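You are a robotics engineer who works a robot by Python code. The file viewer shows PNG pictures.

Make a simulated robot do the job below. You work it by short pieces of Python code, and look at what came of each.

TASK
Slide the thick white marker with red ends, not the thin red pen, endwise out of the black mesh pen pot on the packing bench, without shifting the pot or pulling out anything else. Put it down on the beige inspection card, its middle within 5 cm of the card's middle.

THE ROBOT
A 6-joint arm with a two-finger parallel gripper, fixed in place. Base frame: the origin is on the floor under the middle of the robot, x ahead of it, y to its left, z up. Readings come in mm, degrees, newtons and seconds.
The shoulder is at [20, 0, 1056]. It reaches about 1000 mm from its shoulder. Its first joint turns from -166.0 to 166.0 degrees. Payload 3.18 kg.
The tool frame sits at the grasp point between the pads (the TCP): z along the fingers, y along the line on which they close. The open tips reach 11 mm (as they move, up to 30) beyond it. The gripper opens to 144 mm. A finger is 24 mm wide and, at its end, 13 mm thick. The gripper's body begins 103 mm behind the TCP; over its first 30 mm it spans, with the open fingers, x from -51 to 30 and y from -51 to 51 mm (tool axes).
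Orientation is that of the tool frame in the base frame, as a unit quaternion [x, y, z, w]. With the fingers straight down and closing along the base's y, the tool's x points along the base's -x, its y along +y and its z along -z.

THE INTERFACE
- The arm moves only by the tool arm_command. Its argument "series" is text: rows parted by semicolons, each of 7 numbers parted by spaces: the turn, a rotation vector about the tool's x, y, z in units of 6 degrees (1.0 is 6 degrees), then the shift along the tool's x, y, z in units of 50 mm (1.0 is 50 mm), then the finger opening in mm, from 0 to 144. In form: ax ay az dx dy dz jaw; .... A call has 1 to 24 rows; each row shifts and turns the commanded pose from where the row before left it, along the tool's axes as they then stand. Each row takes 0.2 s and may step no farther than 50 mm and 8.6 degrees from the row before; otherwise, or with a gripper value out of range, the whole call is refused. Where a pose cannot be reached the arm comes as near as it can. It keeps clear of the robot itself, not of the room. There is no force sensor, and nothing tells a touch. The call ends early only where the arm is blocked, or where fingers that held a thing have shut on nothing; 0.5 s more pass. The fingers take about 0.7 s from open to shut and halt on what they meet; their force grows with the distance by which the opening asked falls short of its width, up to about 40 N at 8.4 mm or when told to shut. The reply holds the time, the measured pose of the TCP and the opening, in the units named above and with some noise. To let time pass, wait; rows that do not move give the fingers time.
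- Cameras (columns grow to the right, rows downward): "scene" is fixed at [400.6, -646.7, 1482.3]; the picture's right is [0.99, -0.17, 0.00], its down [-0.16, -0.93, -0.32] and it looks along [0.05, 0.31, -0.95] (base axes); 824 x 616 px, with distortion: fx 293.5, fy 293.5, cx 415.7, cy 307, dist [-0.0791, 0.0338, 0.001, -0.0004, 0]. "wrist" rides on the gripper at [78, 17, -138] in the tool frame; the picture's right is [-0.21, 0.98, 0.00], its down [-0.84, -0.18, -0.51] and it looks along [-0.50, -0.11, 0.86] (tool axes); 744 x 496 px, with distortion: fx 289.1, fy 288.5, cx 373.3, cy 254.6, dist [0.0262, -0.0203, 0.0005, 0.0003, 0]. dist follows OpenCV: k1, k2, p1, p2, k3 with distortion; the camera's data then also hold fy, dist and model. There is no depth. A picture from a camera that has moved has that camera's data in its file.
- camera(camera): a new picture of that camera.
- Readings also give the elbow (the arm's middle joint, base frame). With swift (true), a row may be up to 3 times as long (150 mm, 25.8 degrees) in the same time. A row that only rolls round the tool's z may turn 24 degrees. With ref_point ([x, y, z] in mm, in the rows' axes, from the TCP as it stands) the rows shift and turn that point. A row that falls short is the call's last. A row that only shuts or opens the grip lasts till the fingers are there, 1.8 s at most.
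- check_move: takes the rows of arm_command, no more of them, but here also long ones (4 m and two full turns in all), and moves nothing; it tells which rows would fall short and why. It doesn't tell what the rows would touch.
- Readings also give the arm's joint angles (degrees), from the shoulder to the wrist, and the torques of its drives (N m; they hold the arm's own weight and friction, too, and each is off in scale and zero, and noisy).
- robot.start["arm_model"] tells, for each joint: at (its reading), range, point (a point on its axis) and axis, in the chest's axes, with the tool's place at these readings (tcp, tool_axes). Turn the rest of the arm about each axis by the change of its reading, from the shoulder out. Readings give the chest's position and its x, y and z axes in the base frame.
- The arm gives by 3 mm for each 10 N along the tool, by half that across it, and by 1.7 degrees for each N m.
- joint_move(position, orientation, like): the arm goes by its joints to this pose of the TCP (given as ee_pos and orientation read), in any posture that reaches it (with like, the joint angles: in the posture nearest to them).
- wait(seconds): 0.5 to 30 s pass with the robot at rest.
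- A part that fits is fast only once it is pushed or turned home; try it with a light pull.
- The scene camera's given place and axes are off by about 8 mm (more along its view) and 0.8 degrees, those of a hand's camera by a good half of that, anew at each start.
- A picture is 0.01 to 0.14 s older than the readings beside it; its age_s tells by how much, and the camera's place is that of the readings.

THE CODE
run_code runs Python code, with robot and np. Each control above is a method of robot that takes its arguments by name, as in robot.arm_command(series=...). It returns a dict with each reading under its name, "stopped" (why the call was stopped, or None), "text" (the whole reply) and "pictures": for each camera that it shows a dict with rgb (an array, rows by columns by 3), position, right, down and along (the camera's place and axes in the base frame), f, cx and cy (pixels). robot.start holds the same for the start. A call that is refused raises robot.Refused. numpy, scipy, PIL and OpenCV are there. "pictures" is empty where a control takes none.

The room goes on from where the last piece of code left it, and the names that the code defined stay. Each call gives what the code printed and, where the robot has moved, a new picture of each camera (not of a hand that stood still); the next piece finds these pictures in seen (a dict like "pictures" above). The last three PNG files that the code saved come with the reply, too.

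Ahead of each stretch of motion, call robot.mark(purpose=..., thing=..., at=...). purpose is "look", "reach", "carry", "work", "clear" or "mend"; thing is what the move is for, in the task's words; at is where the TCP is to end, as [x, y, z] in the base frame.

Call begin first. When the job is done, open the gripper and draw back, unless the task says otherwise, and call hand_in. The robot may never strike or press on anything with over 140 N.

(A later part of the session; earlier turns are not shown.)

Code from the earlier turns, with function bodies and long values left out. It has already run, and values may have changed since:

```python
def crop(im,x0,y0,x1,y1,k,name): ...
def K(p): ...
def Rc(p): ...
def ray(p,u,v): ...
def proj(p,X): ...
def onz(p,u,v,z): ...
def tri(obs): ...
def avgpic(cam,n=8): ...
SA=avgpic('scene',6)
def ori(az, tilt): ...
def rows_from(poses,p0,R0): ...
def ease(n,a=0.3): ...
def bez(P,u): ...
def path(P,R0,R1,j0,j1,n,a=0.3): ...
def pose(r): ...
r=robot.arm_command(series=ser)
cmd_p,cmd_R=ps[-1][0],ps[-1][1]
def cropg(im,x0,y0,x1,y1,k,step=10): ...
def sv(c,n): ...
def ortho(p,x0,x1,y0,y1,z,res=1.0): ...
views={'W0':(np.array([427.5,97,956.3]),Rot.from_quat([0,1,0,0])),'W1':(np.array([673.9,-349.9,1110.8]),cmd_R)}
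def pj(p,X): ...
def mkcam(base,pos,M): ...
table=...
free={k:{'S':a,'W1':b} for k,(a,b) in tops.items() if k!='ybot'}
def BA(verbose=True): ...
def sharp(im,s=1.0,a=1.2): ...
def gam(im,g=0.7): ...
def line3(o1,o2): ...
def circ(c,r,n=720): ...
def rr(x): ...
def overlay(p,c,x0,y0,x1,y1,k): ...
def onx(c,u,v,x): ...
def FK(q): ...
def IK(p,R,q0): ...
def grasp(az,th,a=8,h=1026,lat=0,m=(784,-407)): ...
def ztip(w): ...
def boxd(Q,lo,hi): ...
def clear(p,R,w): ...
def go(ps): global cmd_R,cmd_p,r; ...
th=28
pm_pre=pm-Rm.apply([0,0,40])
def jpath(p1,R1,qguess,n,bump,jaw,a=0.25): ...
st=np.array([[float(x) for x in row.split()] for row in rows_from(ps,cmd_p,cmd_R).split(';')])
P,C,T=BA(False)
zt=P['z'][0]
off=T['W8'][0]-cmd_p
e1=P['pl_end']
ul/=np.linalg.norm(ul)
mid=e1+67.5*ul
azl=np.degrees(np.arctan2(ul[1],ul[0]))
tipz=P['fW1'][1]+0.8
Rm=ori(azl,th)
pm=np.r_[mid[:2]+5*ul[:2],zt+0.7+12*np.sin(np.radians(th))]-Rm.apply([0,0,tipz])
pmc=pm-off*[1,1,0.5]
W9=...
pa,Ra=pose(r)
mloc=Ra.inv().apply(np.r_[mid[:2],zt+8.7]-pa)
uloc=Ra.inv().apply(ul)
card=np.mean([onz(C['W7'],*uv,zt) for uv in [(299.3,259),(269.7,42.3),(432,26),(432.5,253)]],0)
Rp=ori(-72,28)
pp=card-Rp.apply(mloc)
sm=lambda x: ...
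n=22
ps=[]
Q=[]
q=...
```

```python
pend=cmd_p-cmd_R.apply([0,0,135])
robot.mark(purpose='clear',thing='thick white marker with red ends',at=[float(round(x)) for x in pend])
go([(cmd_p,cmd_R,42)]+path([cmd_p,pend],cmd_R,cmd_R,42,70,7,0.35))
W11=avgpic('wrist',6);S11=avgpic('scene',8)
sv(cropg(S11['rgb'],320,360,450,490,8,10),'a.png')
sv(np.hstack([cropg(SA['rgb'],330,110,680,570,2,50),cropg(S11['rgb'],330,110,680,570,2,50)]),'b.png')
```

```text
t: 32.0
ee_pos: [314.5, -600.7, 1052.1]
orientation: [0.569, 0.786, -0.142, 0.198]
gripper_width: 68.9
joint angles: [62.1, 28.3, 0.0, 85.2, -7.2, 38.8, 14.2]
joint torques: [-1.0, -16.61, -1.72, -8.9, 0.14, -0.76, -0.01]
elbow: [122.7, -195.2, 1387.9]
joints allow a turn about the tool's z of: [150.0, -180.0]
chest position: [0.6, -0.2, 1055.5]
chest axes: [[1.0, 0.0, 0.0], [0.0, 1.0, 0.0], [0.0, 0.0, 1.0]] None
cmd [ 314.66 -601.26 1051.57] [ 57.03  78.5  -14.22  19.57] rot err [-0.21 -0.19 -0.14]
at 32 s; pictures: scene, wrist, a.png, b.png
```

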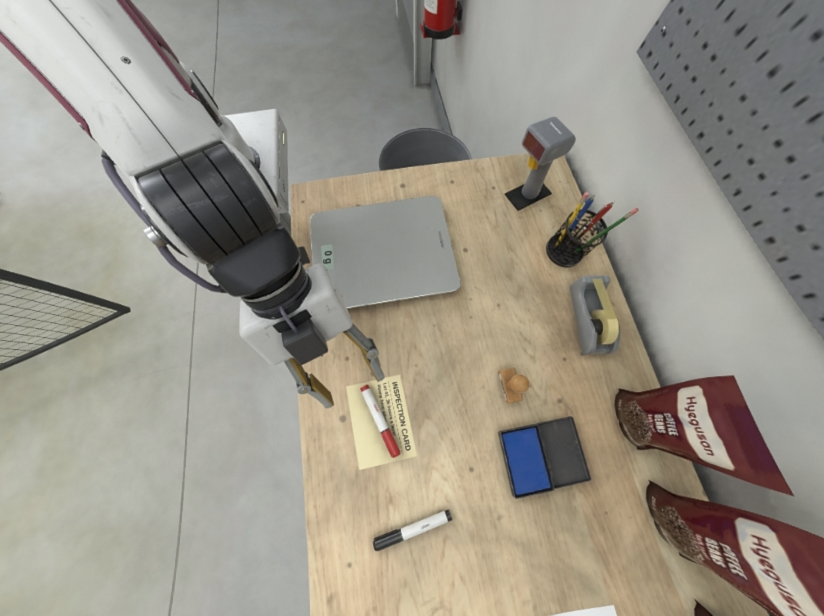

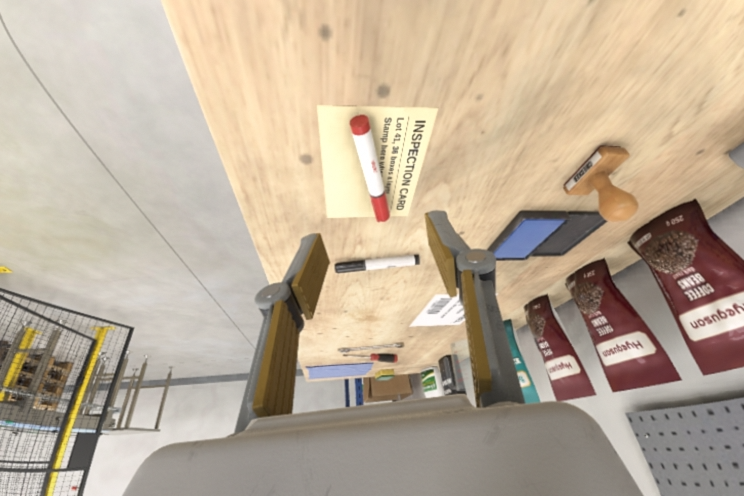

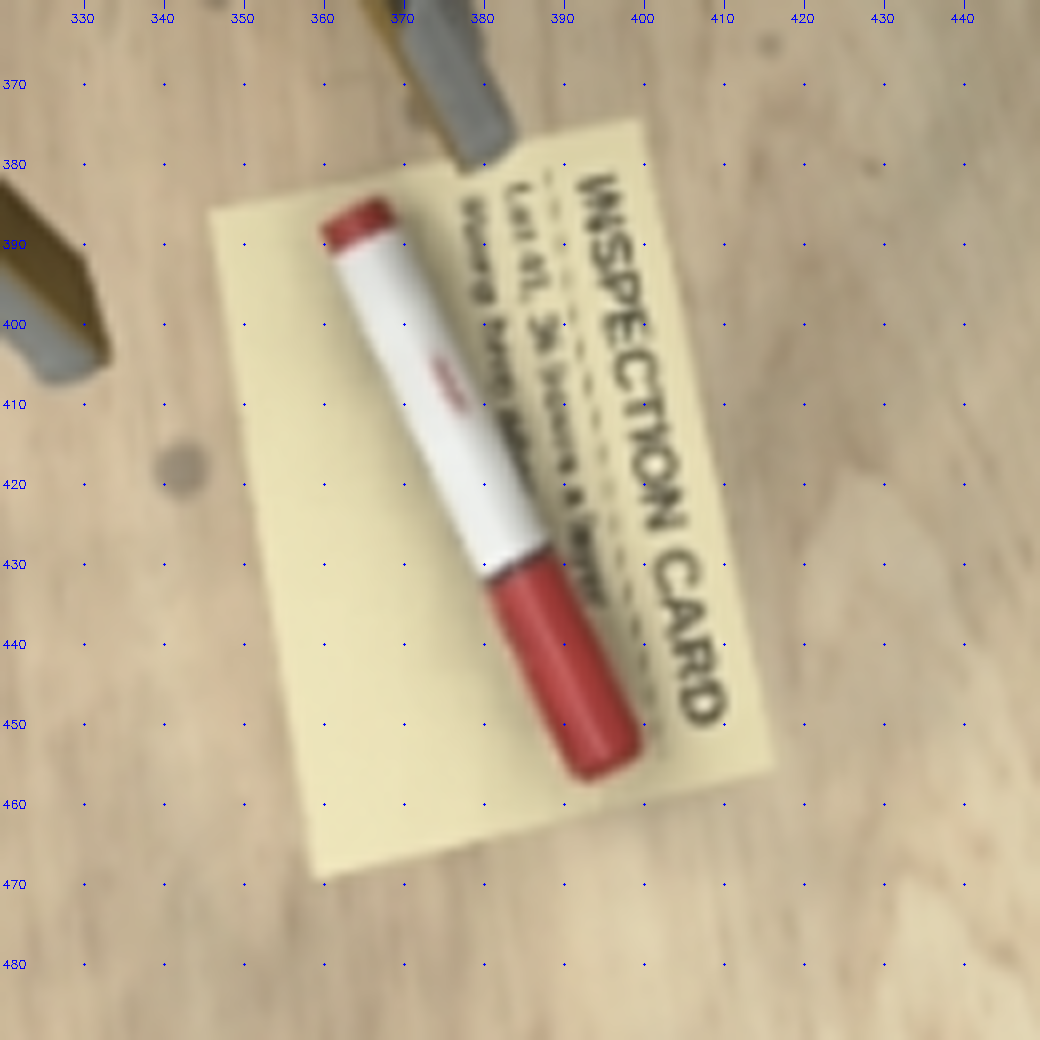

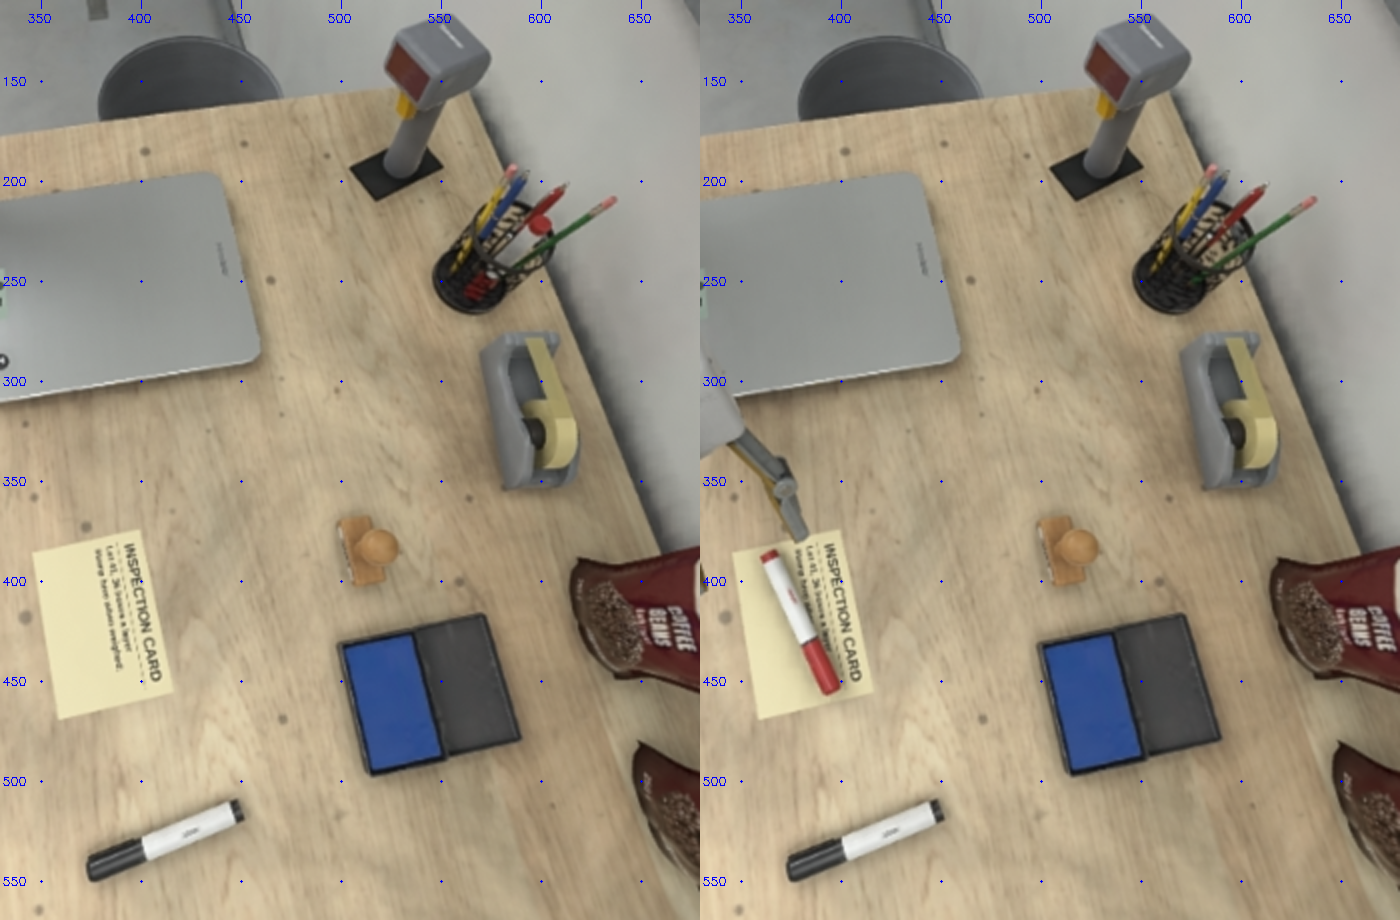

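```python
mk=(onz(C['S'],363.3,386,zt+9)+onz(C['S'],396,456,zt+9))/2
cd=np.mean([onz(C['S'],*uv,zt) for uv in [(345.6,385.7),(399.8,374.3),(416.3,455.5),(358.8,469.3)]],0)
print(mk,cd,np.linalg.norm((mk-cd)[:2]))
```

```text
[ 336.53 -670.07  908.37] [ 336.93 -670.4   899.37] 0.5108020092149272
at 32 s; pictures: none, as the robot has not moved
```

Request:
hand_in()

```text
Handed in.
```

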